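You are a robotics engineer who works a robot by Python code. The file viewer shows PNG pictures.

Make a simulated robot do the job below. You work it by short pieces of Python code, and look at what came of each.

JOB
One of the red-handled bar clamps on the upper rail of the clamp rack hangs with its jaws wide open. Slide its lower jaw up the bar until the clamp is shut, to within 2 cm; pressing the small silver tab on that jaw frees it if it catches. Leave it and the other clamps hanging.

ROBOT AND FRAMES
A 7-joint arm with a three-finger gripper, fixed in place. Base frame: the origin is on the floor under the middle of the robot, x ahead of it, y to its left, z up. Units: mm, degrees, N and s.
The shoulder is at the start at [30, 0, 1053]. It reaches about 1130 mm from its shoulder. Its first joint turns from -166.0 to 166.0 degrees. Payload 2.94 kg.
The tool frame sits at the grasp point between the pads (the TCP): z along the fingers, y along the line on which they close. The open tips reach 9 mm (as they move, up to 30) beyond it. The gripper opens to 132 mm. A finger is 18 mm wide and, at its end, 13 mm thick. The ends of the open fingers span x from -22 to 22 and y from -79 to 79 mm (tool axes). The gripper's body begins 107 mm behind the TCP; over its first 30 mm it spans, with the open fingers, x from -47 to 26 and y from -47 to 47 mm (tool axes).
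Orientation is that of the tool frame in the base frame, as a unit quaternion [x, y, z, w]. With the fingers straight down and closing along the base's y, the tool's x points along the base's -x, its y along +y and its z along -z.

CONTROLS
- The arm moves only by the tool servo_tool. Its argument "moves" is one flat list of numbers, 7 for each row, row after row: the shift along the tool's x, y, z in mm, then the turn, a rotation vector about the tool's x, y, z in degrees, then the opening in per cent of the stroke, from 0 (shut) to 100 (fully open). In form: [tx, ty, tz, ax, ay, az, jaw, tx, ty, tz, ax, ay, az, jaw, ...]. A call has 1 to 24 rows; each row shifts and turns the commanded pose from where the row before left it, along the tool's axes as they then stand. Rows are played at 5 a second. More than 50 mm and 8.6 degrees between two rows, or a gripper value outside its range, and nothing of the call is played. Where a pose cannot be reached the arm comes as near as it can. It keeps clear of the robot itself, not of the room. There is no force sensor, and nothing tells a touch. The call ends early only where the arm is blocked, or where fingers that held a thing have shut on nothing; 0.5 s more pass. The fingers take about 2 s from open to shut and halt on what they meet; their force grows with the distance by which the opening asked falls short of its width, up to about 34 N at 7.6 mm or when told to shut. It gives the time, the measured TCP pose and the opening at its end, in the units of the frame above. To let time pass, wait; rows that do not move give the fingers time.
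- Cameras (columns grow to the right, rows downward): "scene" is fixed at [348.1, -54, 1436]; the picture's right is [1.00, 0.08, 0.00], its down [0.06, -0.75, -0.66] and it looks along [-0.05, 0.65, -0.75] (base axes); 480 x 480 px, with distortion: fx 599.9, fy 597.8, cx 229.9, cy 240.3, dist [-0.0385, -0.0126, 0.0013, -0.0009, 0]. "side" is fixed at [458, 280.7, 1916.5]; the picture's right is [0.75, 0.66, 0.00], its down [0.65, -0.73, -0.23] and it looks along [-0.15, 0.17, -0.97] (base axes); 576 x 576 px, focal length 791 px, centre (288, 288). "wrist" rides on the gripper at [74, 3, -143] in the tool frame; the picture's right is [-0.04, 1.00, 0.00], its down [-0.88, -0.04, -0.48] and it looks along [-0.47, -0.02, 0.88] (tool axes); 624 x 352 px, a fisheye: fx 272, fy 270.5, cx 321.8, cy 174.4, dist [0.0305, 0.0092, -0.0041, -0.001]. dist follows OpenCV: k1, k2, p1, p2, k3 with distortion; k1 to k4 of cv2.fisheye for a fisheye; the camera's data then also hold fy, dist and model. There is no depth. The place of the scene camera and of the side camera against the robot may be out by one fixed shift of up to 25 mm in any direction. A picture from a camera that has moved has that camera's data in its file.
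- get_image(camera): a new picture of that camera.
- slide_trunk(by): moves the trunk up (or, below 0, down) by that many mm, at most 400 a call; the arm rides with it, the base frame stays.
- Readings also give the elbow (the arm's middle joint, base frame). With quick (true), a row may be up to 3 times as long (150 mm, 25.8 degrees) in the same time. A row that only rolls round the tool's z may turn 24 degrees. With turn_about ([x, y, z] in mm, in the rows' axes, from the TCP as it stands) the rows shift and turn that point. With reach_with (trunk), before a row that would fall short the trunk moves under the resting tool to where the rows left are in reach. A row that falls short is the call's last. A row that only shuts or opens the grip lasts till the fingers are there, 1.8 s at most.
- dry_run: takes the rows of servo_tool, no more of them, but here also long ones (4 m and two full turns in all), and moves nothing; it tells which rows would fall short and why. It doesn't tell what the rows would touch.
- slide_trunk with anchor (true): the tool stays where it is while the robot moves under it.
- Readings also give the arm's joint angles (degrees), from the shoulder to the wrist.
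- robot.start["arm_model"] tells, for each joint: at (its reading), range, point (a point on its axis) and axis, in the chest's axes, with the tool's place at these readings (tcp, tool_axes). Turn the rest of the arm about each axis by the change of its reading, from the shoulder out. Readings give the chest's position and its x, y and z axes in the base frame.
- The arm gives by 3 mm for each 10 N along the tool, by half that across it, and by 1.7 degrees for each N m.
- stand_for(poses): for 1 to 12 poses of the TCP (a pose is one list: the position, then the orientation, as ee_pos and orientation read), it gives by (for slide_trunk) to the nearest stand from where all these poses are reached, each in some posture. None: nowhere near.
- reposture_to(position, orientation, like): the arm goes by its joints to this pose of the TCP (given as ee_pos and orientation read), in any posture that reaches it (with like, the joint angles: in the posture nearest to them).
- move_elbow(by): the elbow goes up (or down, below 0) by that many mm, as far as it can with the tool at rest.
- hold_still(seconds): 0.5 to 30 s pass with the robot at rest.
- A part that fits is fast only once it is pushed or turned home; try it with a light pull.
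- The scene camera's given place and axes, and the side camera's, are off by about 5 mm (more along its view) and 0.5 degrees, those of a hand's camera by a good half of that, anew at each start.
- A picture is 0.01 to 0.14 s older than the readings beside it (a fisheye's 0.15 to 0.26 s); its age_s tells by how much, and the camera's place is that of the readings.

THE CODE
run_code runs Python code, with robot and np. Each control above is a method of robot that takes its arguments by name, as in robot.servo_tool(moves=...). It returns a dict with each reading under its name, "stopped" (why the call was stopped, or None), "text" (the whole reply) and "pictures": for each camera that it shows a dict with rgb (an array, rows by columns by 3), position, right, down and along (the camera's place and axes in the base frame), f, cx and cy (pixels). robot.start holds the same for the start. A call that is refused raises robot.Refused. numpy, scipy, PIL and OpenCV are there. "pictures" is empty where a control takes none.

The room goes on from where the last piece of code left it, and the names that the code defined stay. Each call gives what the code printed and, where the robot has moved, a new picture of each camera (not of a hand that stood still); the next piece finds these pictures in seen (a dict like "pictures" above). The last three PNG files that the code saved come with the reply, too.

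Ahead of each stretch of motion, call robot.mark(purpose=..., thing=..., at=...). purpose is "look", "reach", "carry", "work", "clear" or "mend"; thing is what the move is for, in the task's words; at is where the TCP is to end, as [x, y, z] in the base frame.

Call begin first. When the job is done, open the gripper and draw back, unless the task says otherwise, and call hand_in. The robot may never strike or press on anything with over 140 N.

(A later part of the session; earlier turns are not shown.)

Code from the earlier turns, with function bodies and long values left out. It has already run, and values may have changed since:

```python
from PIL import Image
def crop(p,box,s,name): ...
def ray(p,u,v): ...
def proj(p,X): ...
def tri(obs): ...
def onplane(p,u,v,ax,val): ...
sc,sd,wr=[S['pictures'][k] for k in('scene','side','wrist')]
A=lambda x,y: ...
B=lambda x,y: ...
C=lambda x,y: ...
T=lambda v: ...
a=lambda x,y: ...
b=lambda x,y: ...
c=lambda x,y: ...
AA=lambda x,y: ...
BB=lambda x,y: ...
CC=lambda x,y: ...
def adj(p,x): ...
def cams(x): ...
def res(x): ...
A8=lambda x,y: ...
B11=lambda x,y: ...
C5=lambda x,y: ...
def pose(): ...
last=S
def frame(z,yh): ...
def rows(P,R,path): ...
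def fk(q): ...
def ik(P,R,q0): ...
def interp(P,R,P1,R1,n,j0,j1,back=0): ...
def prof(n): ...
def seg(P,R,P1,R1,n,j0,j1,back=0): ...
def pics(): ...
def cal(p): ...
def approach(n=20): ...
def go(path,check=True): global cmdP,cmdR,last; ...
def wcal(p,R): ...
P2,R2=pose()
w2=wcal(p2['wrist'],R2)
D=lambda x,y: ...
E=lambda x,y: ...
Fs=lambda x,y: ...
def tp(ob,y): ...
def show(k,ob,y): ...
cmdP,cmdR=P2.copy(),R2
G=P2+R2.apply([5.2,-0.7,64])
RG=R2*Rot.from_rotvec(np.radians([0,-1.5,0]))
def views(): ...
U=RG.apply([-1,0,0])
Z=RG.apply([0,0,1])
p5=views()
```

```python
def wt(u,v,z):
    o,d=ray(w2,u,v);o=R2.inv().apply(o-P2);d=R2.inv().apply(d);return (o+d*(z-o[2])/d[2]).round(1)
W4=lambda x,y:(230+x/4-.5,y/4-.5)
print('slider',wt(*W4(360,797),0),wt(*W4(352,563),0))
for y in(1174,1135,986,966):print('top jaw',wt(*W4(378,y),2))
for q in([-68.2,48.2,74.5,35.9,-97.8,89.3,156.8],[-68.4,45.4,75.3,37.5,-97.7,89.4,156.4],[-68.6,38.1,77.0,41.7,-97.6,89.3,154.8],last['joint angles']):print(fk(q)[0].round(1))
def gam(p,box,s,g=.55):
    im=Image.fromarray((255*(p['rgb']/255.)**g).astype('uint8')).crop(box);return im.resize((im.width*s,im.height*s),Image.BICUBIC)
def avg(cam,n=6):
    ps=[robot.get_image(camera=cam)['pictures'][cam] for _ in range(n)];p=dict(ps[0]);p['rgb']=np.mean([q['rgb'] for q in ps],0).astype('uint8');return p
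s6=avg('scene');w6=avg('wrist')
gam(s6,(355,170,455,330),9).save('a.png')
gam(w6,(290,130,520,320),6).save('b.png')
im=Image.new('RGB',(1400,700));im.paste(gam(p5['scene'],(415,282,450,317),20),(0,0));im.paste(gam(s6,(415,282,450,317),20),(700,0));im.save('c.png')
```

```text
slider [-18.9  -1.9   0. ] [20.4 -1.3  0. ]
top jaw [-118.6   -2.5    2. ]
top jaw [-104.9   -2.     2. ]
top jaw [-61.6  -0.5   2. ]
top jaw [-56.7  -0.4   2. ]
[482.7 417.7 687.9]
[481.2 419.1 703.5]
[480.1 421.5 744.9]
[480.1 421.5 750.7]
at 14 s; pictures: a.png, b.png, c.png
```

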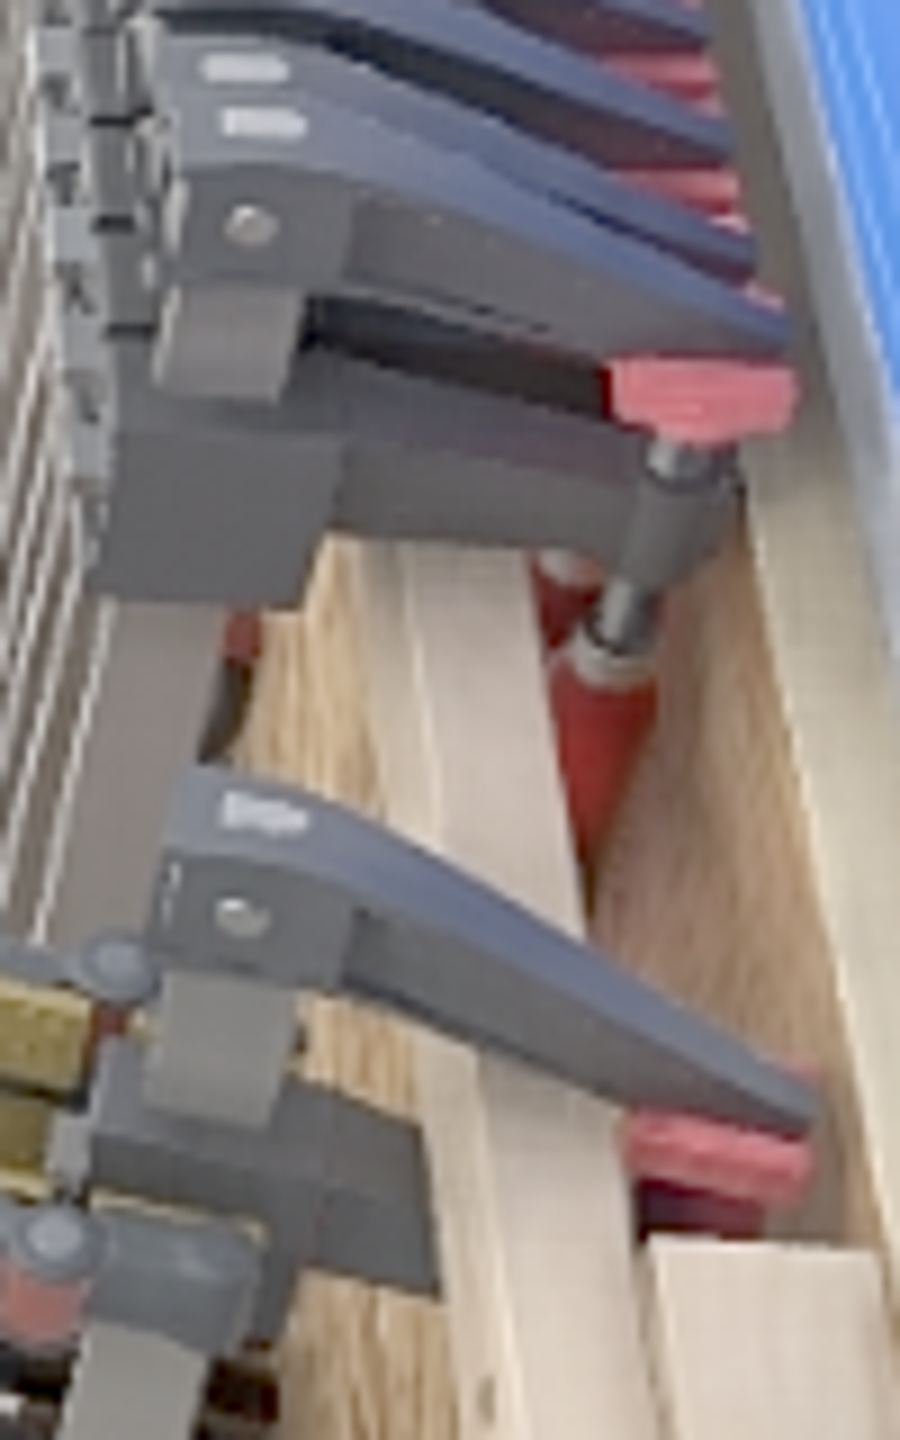

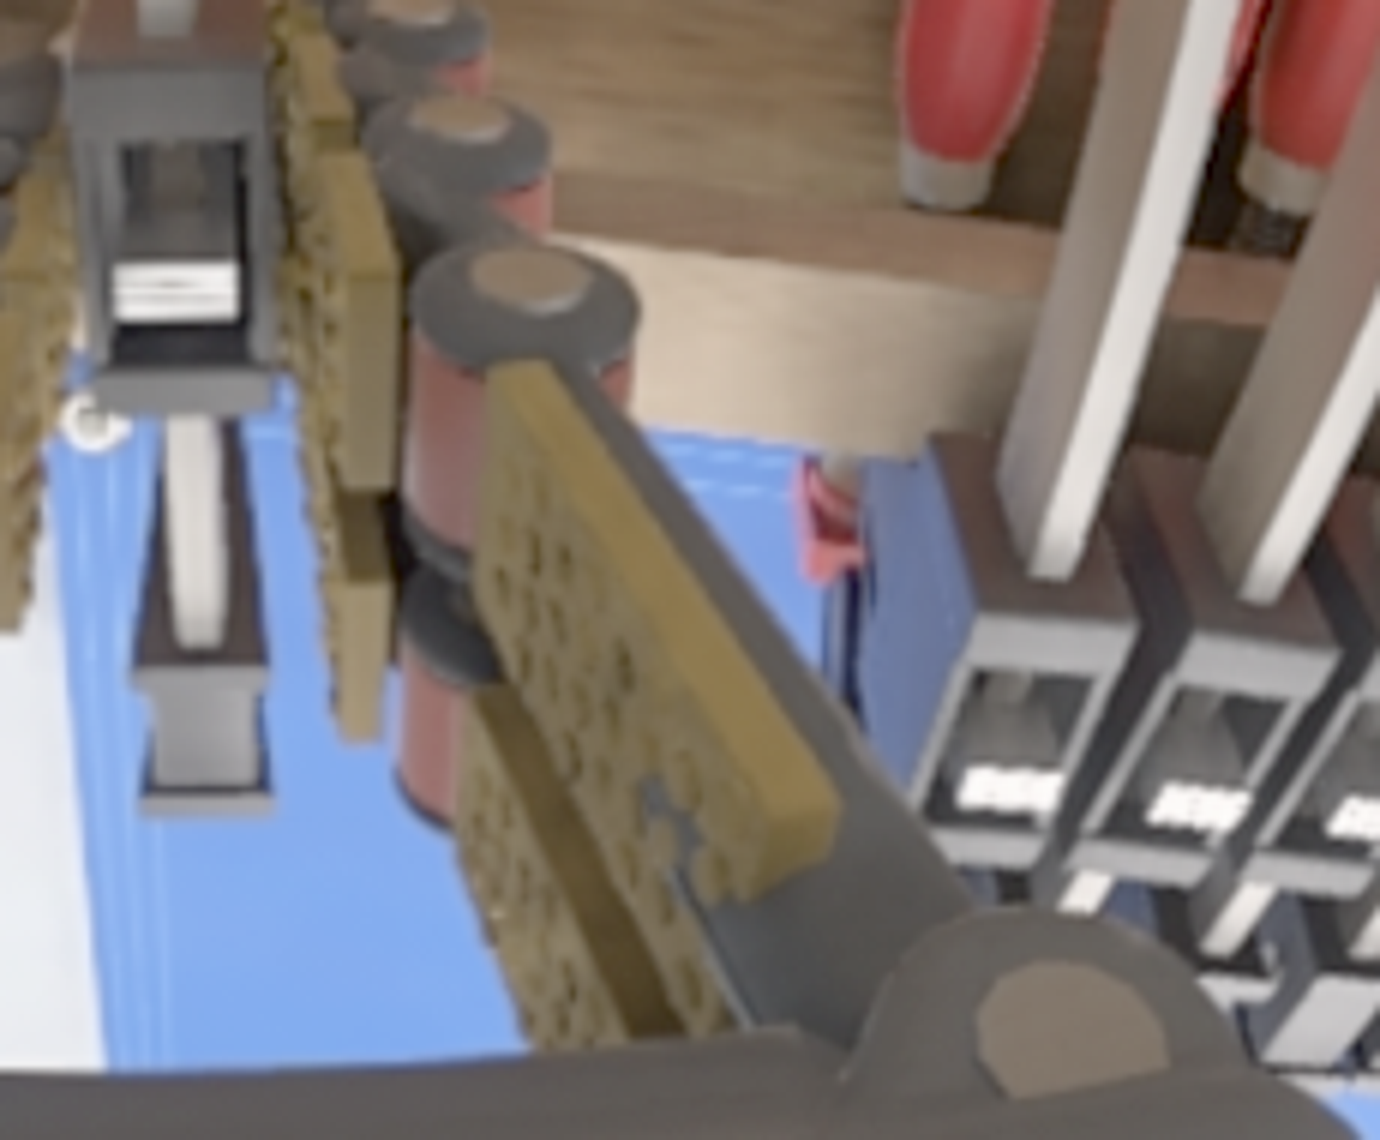

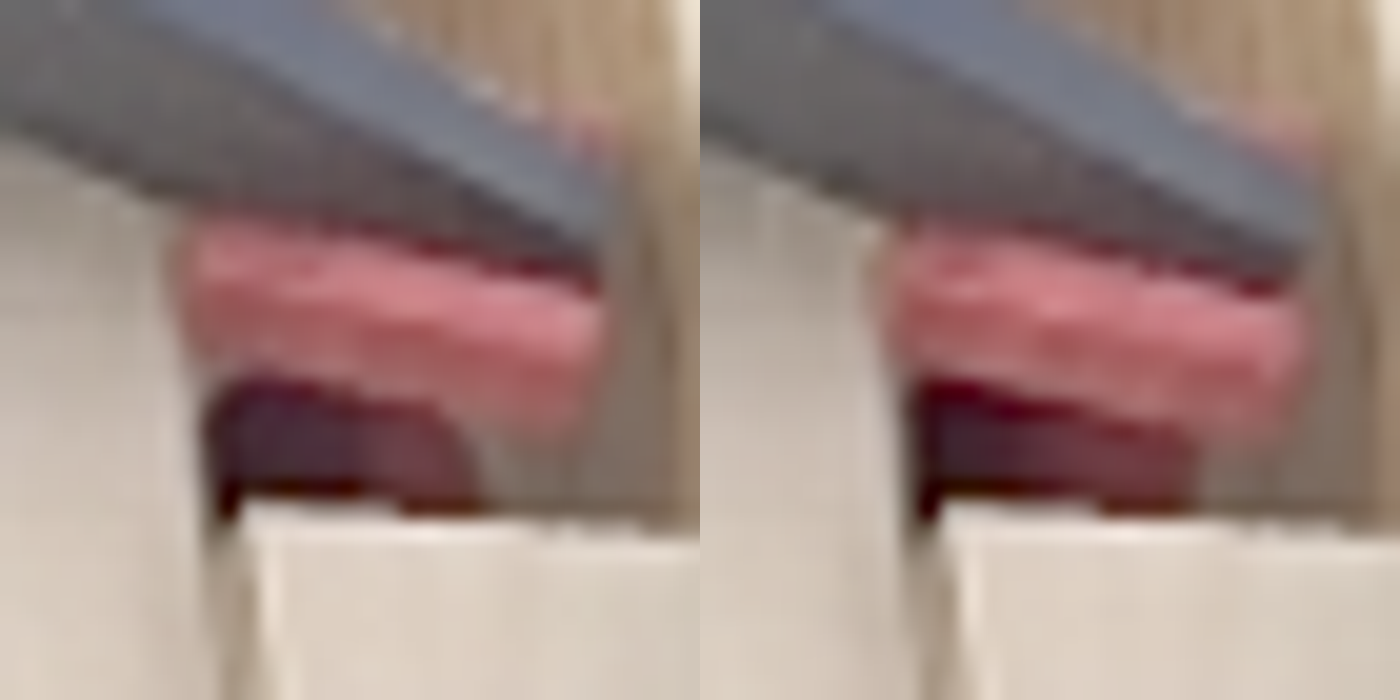

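```python
robot.mark(purpose='work',thing='slide the lower jaw up the bar',at=[float(v) for v in G+U*67+Z*2.5])
go(seg(cmdP,cmdR,G+U*67+Z*2.5,RG,2,0,0))
print(fk(last['joint angles'])[0].round(1))
p7=views()
```

```text
t: 14.3
ee_pos: [481.8, 426.4, 745.4]
orientation: [0.07, 0.696, -0.103, 0.707]
gripper_width: 19.8
joint angles: [-68.7, 35.8, 77.6, 43.1, -97.3, 88.3, 154.6]
elbow: [146.9, 300.8, 1108.0]
joints allow a turn about the tool's z of: [20.0, -340.0]
trunk travel left (down, up): [-117.0, 423.0]
chest position: [4.7, 8.0, 1051.7]
chest axes: [[1.0, 0.0001, -0.0036], [-0.0001, 1.0, -0.0064], [0.0035, 0.0064, 1.0]]
cmd [484.7 426.9 750. ] [ 0.071  0.691 -0.106  0.712]
[479.2 421.4 752.2]
at 14 s; pictures: scene, wrist, side, a.png, b.png, c.png
```

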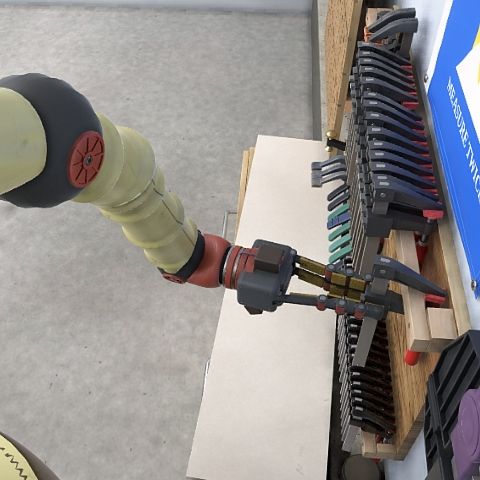

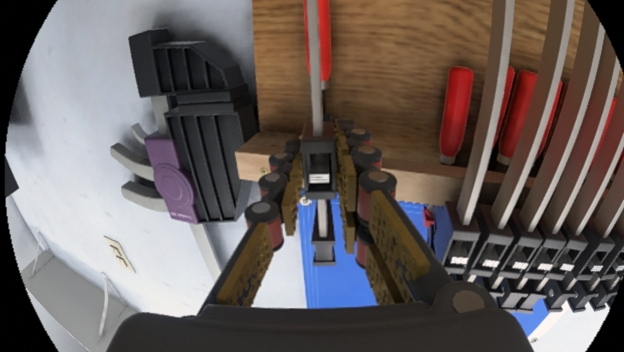

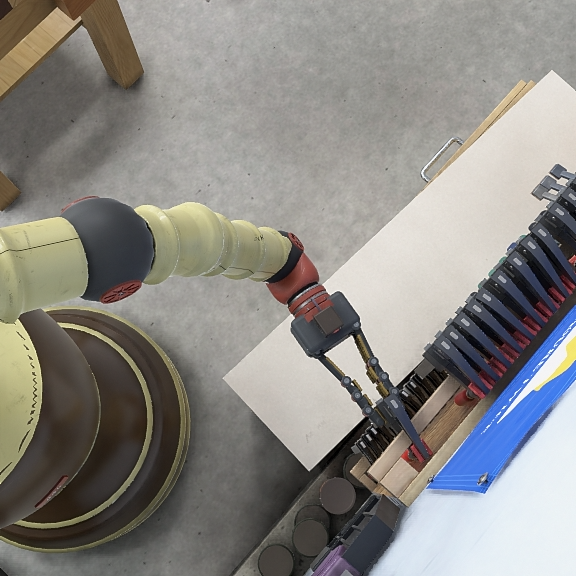

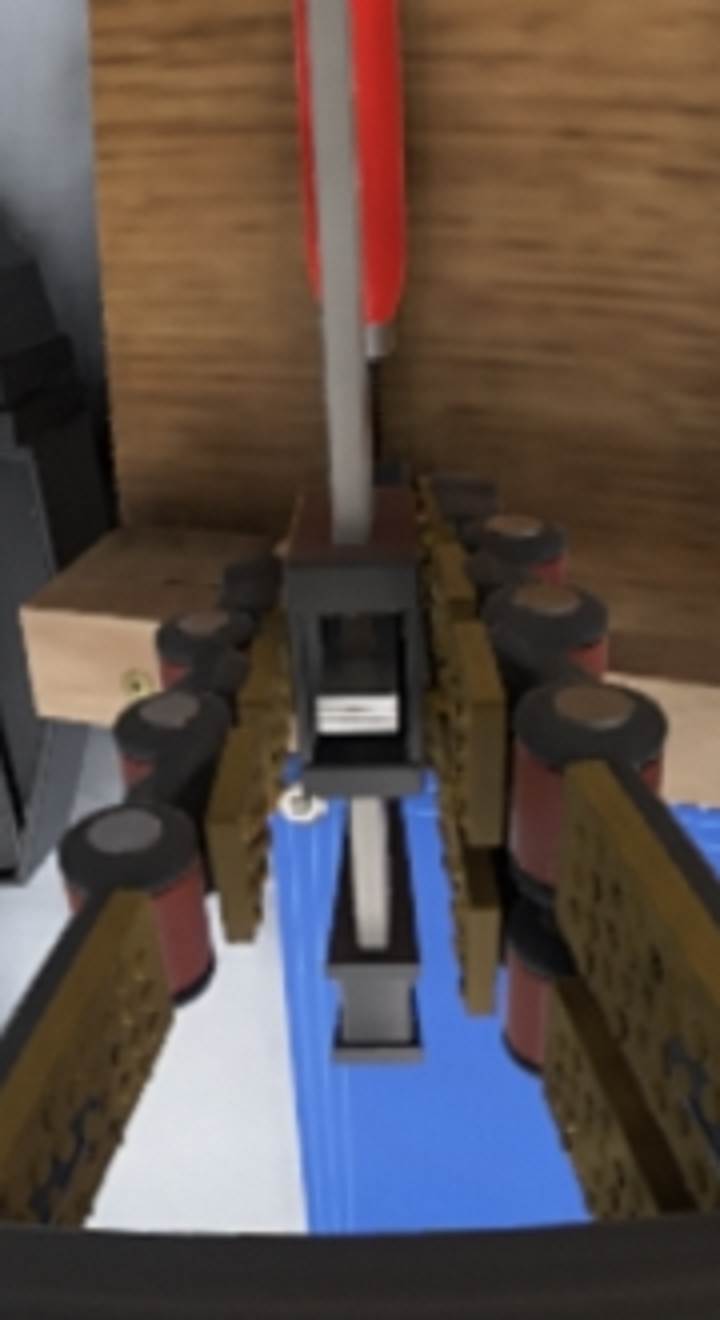

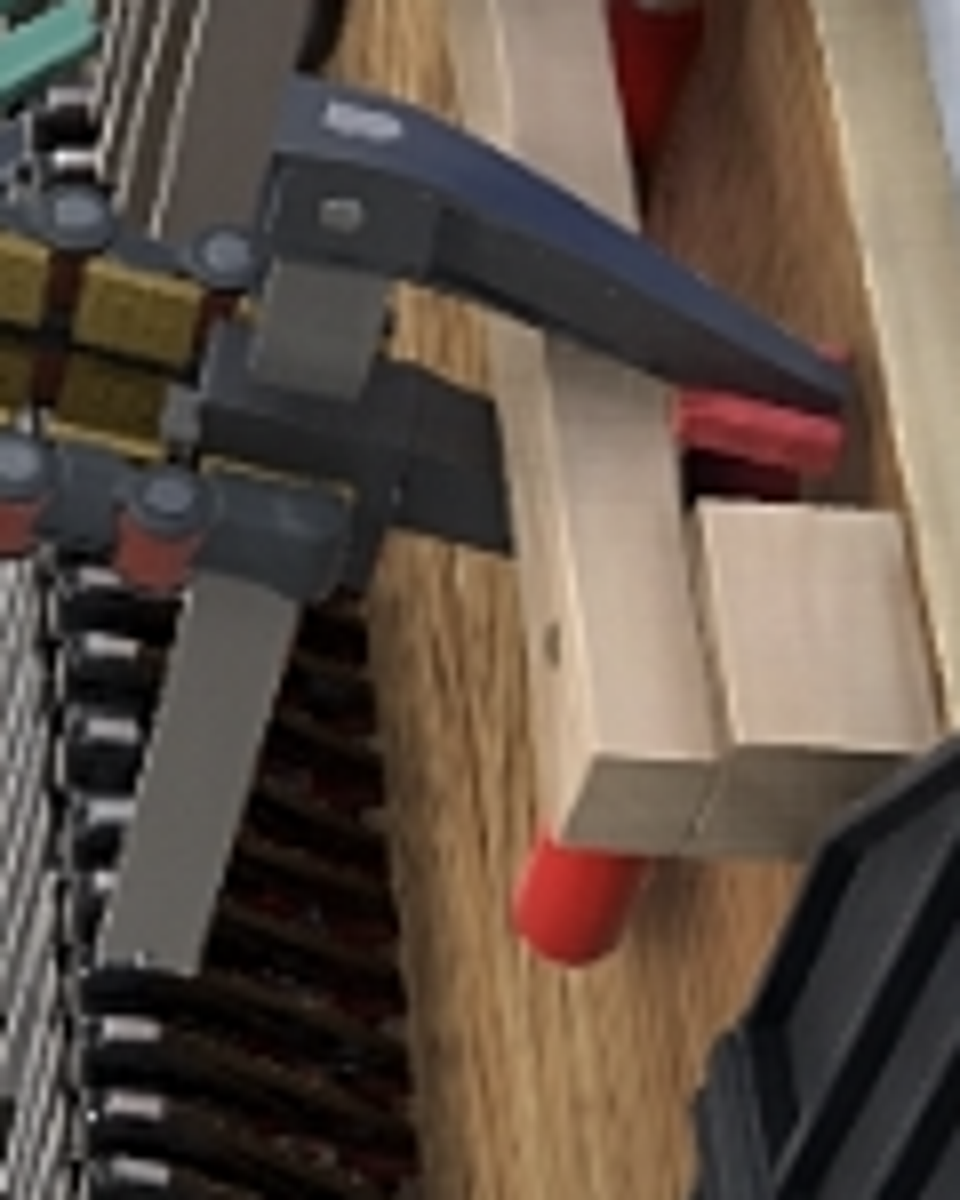

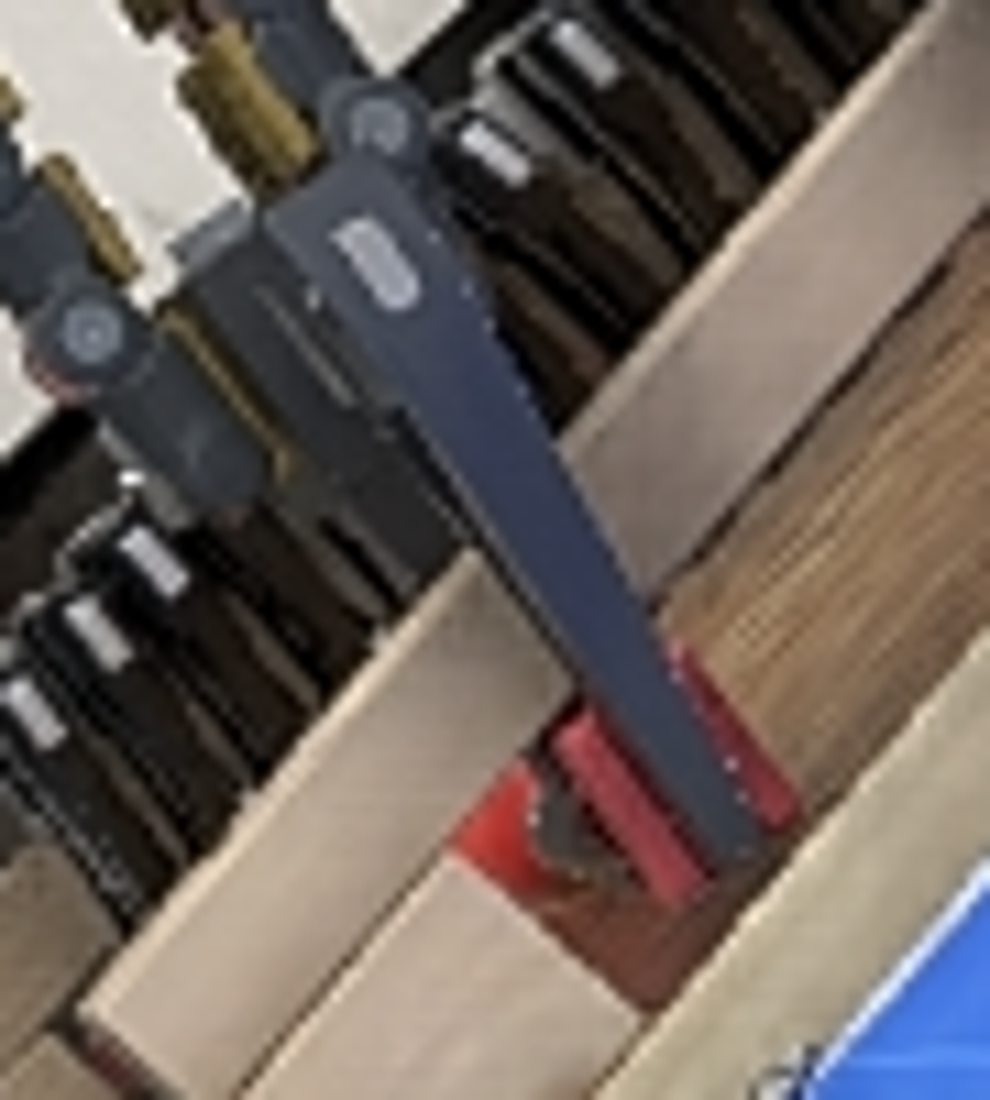

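```python
Pr=G+U*64.5+Z*2.5;Pe=Pr-Z*92
robot.mark(purpose='clear',thing='lower jaw of the shut bar clamp',at=[float(v) for v in Pe])
path=[(Pr,RG,30),(Pr,RG,30)]+seg(Pr,RG,Pe,RG,8,30,100)+[(Pe,RG,100)]
print(robot.dry_run(moves=rows(cmdP,cmdR,path+[(Pe+[-100,0,0],RG,100)]))['text'][:120])
go(path)
p8=views()
```

```text
would fall short: row 12 (row 12: the arm would meet the robot's body; short by 68.0 mm and 0.0 degrees; no clear postur
t: 16.6
ee_pos: [393.9, 449.5, 742.8]
orientation: [0.068, 0.689, -0.104, 0.714]
gripper_width: 132.1
joint angles: [-78.6, 37.3, 77.3, 42.6, -88.6, 93.2, 154.8]
elbow: [89.2, 317.7, 1099.7]
joints allow a turn about the tool's z of: [20.0, -340.0]
trunk travel left (down, up): [-117.0, 423.0]
chest position: [2.1, 4.9, 1053.0]
chest axes: [[1.0, -0.0001, -0.0017], [0.0, 1.0, -0.0054], [0.0017, 0.0054, 1.0]]
cmd [395.7 449.4 744.1] [ 0.071  0.691 -0.106  0.712]
at 17 s; pictures: scene, wrist, side, a.png, b.png, c.png
```

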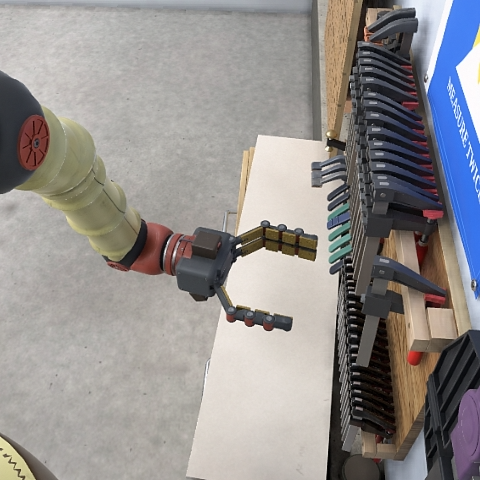

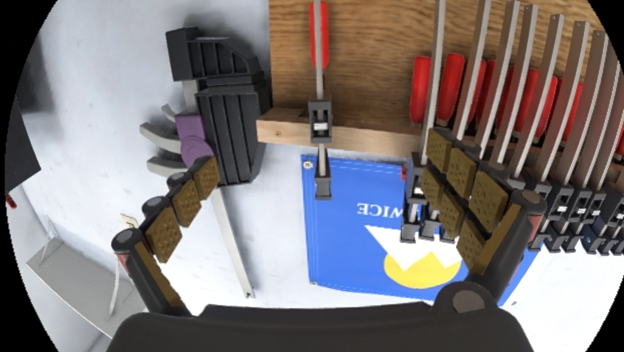

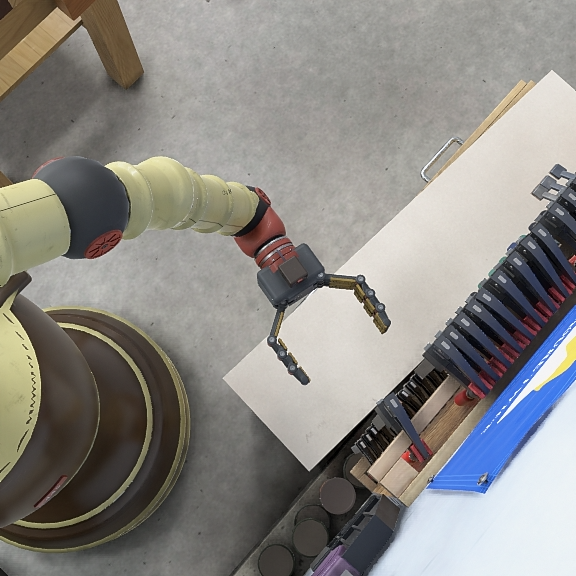

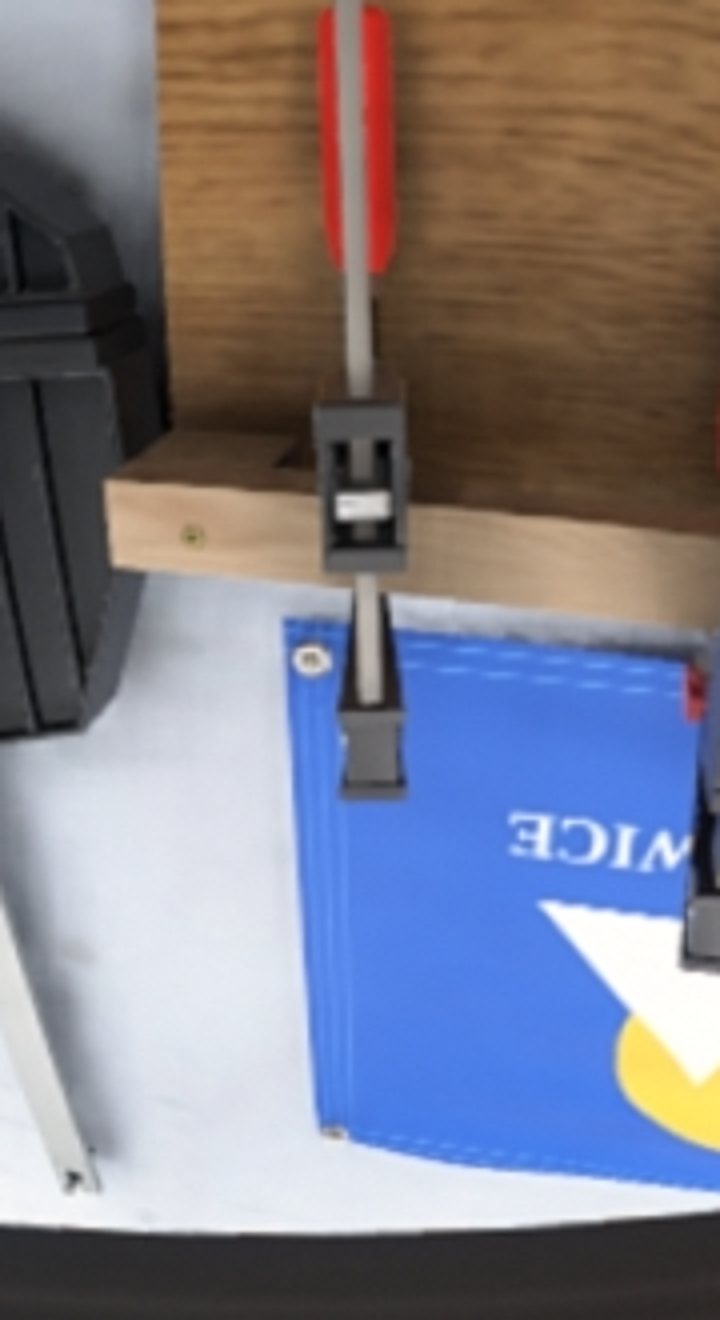

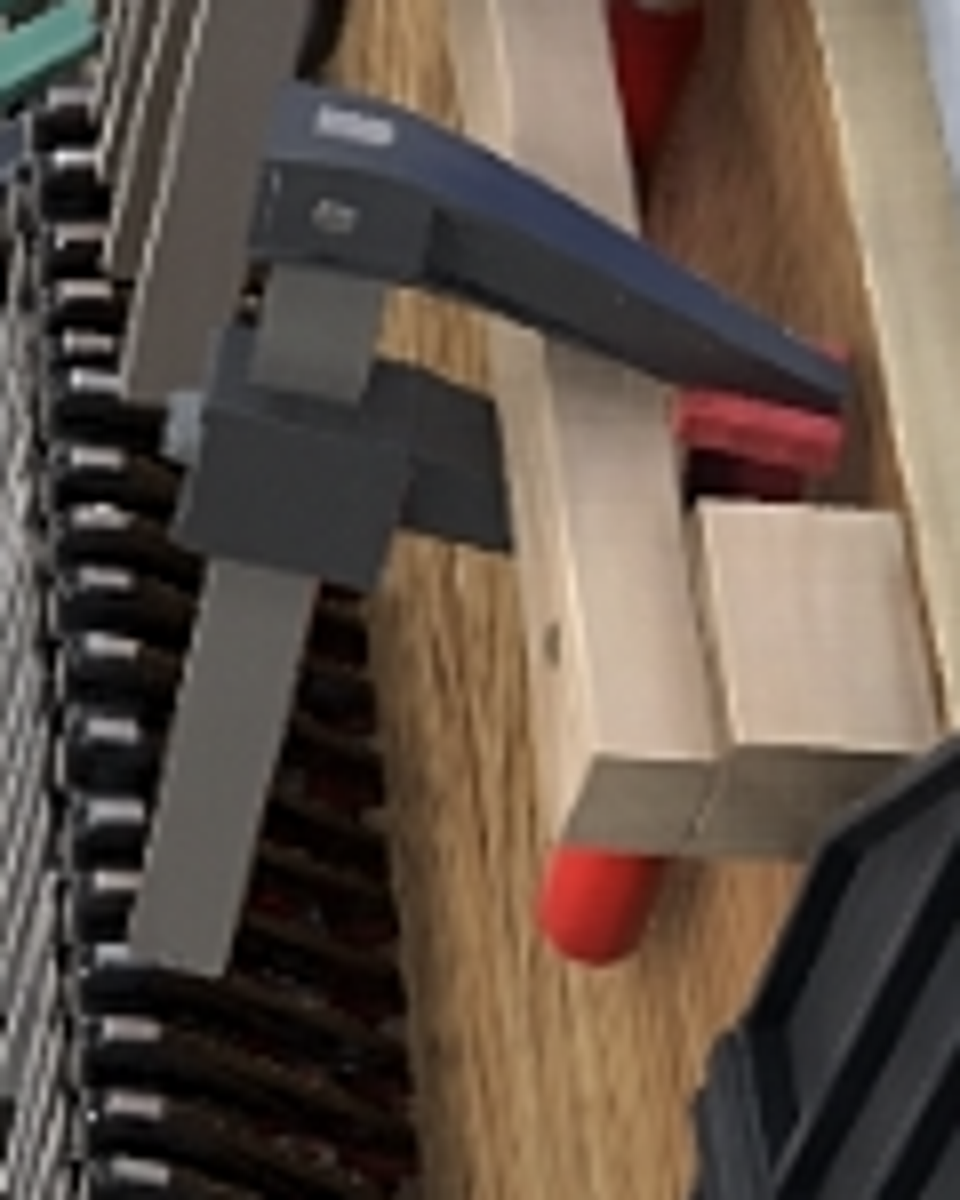

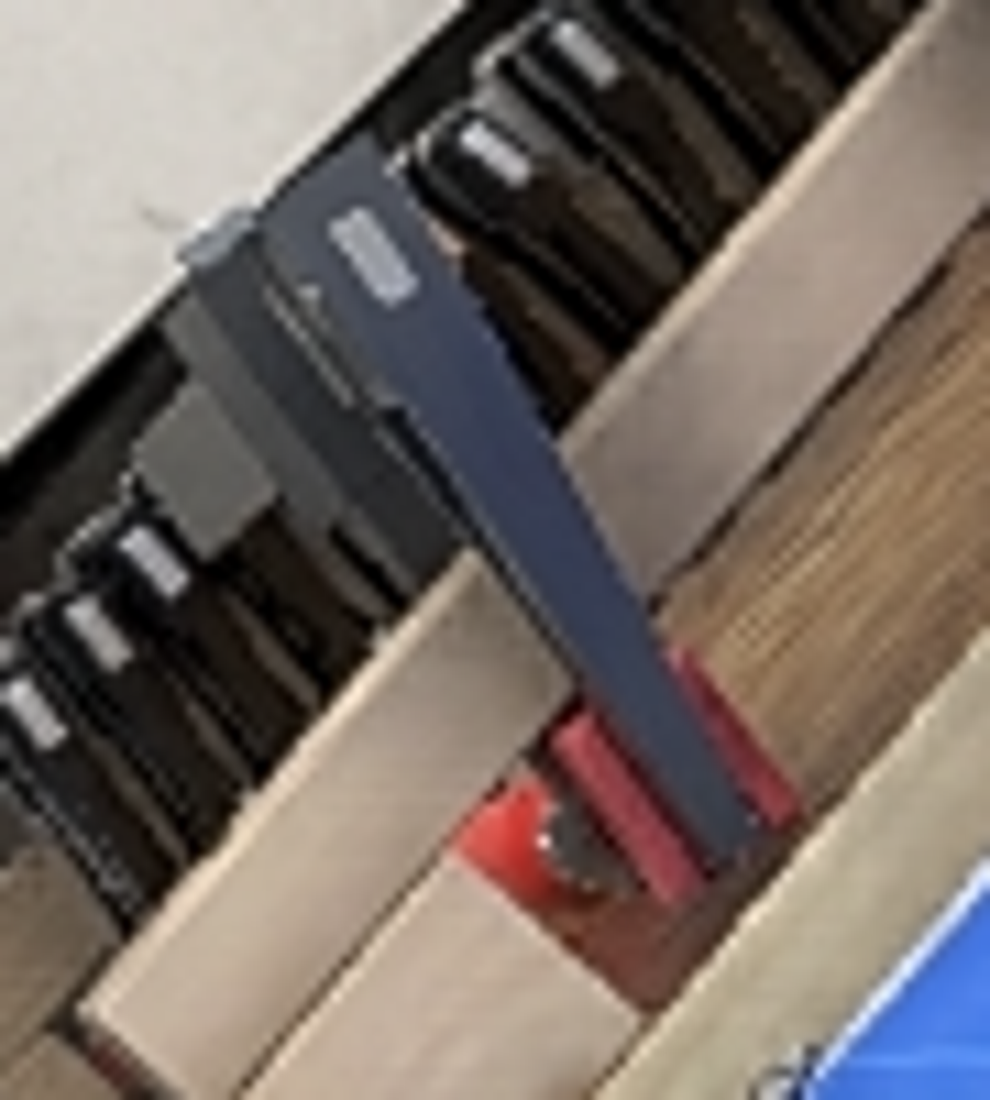

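```python
last=robot.hold_still(seconds=2)
p9=pics()
print('slider',wt(*W4(362,404),93),wt(*W4(366,572),91),'top jaw',wt(*W4(372,712),92))
im=Image.new('RGB',(1440,1200))
for i,p in enumerate([sc,p8['scene'],p9['scene']]):im.paste(gam(p,(345,150,465,450),4,.8),(480*i,0))
im.save('a.png')
im=Image.new('RGB',(960,1040))
for i,p in enumerate([p8['wrist'],p9['wrist']]):im.paste(gam(p,(290,80,350,210),8,.8),(480*i,0))
im.save('b.png')
```

```text
slider [21.8 -0.2 93. ] [-17.4  -1.   91. ] top jaw [-55.  -1.  92.]
at 19 s; pictures: scene, wrist, side, a.png, b.png
```

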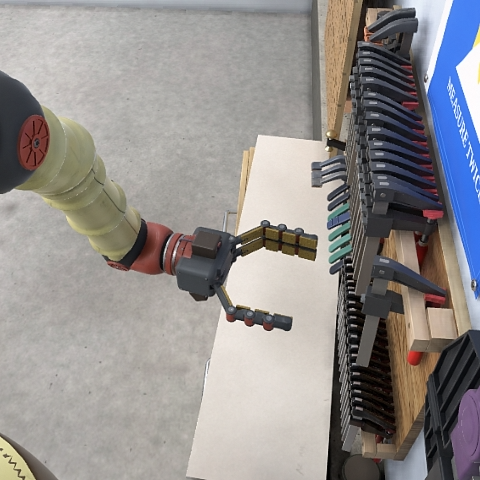

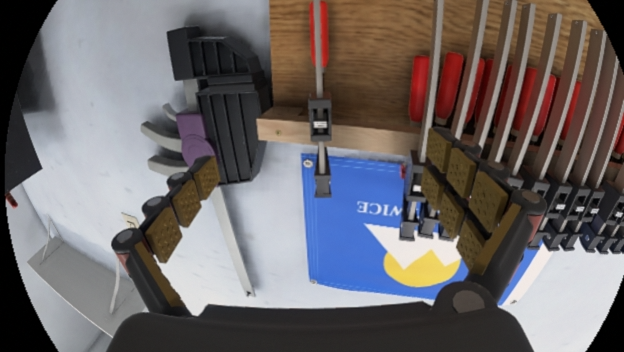

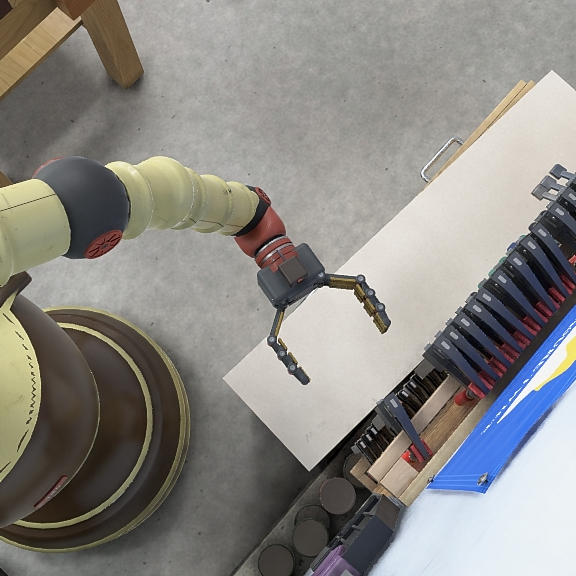

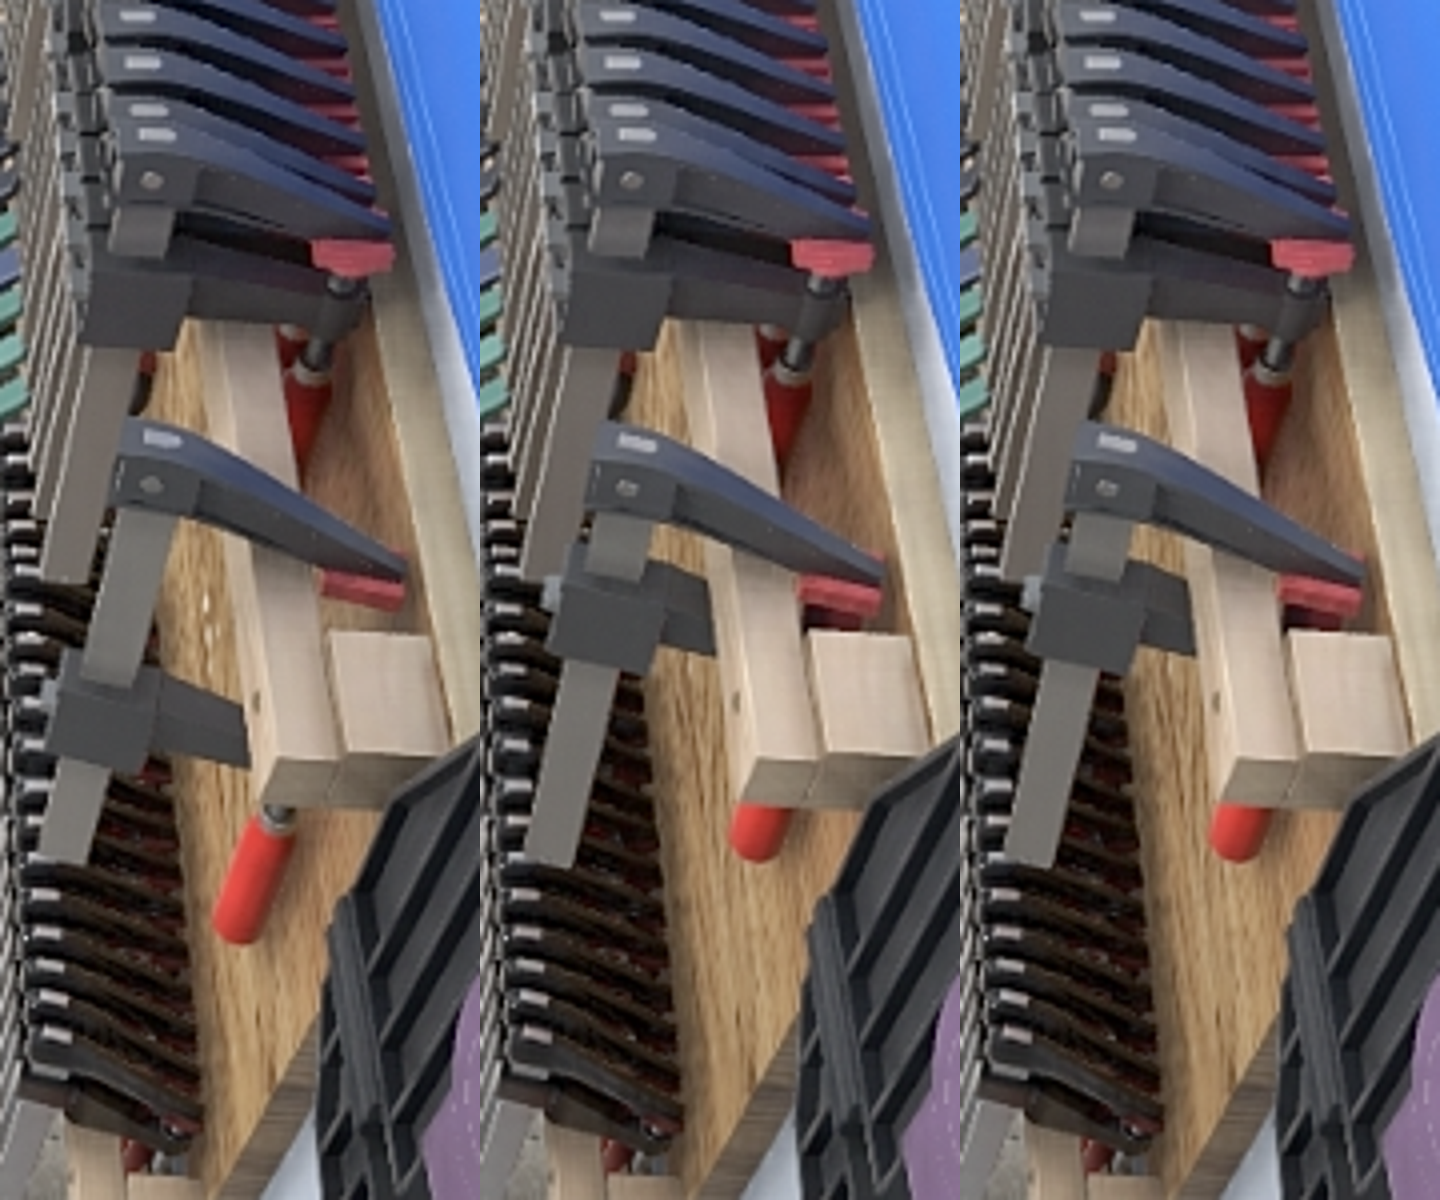

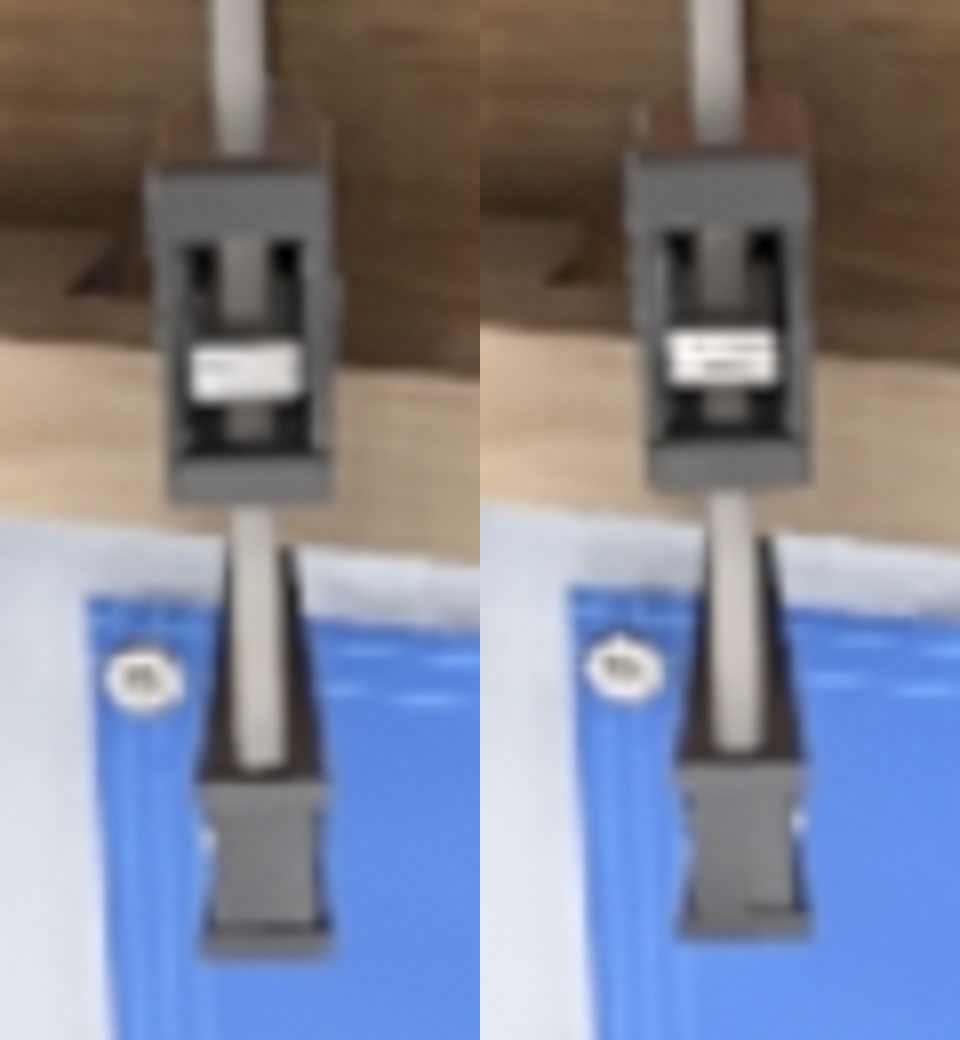

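Request:
hand_in()

```text
Handed in.
```

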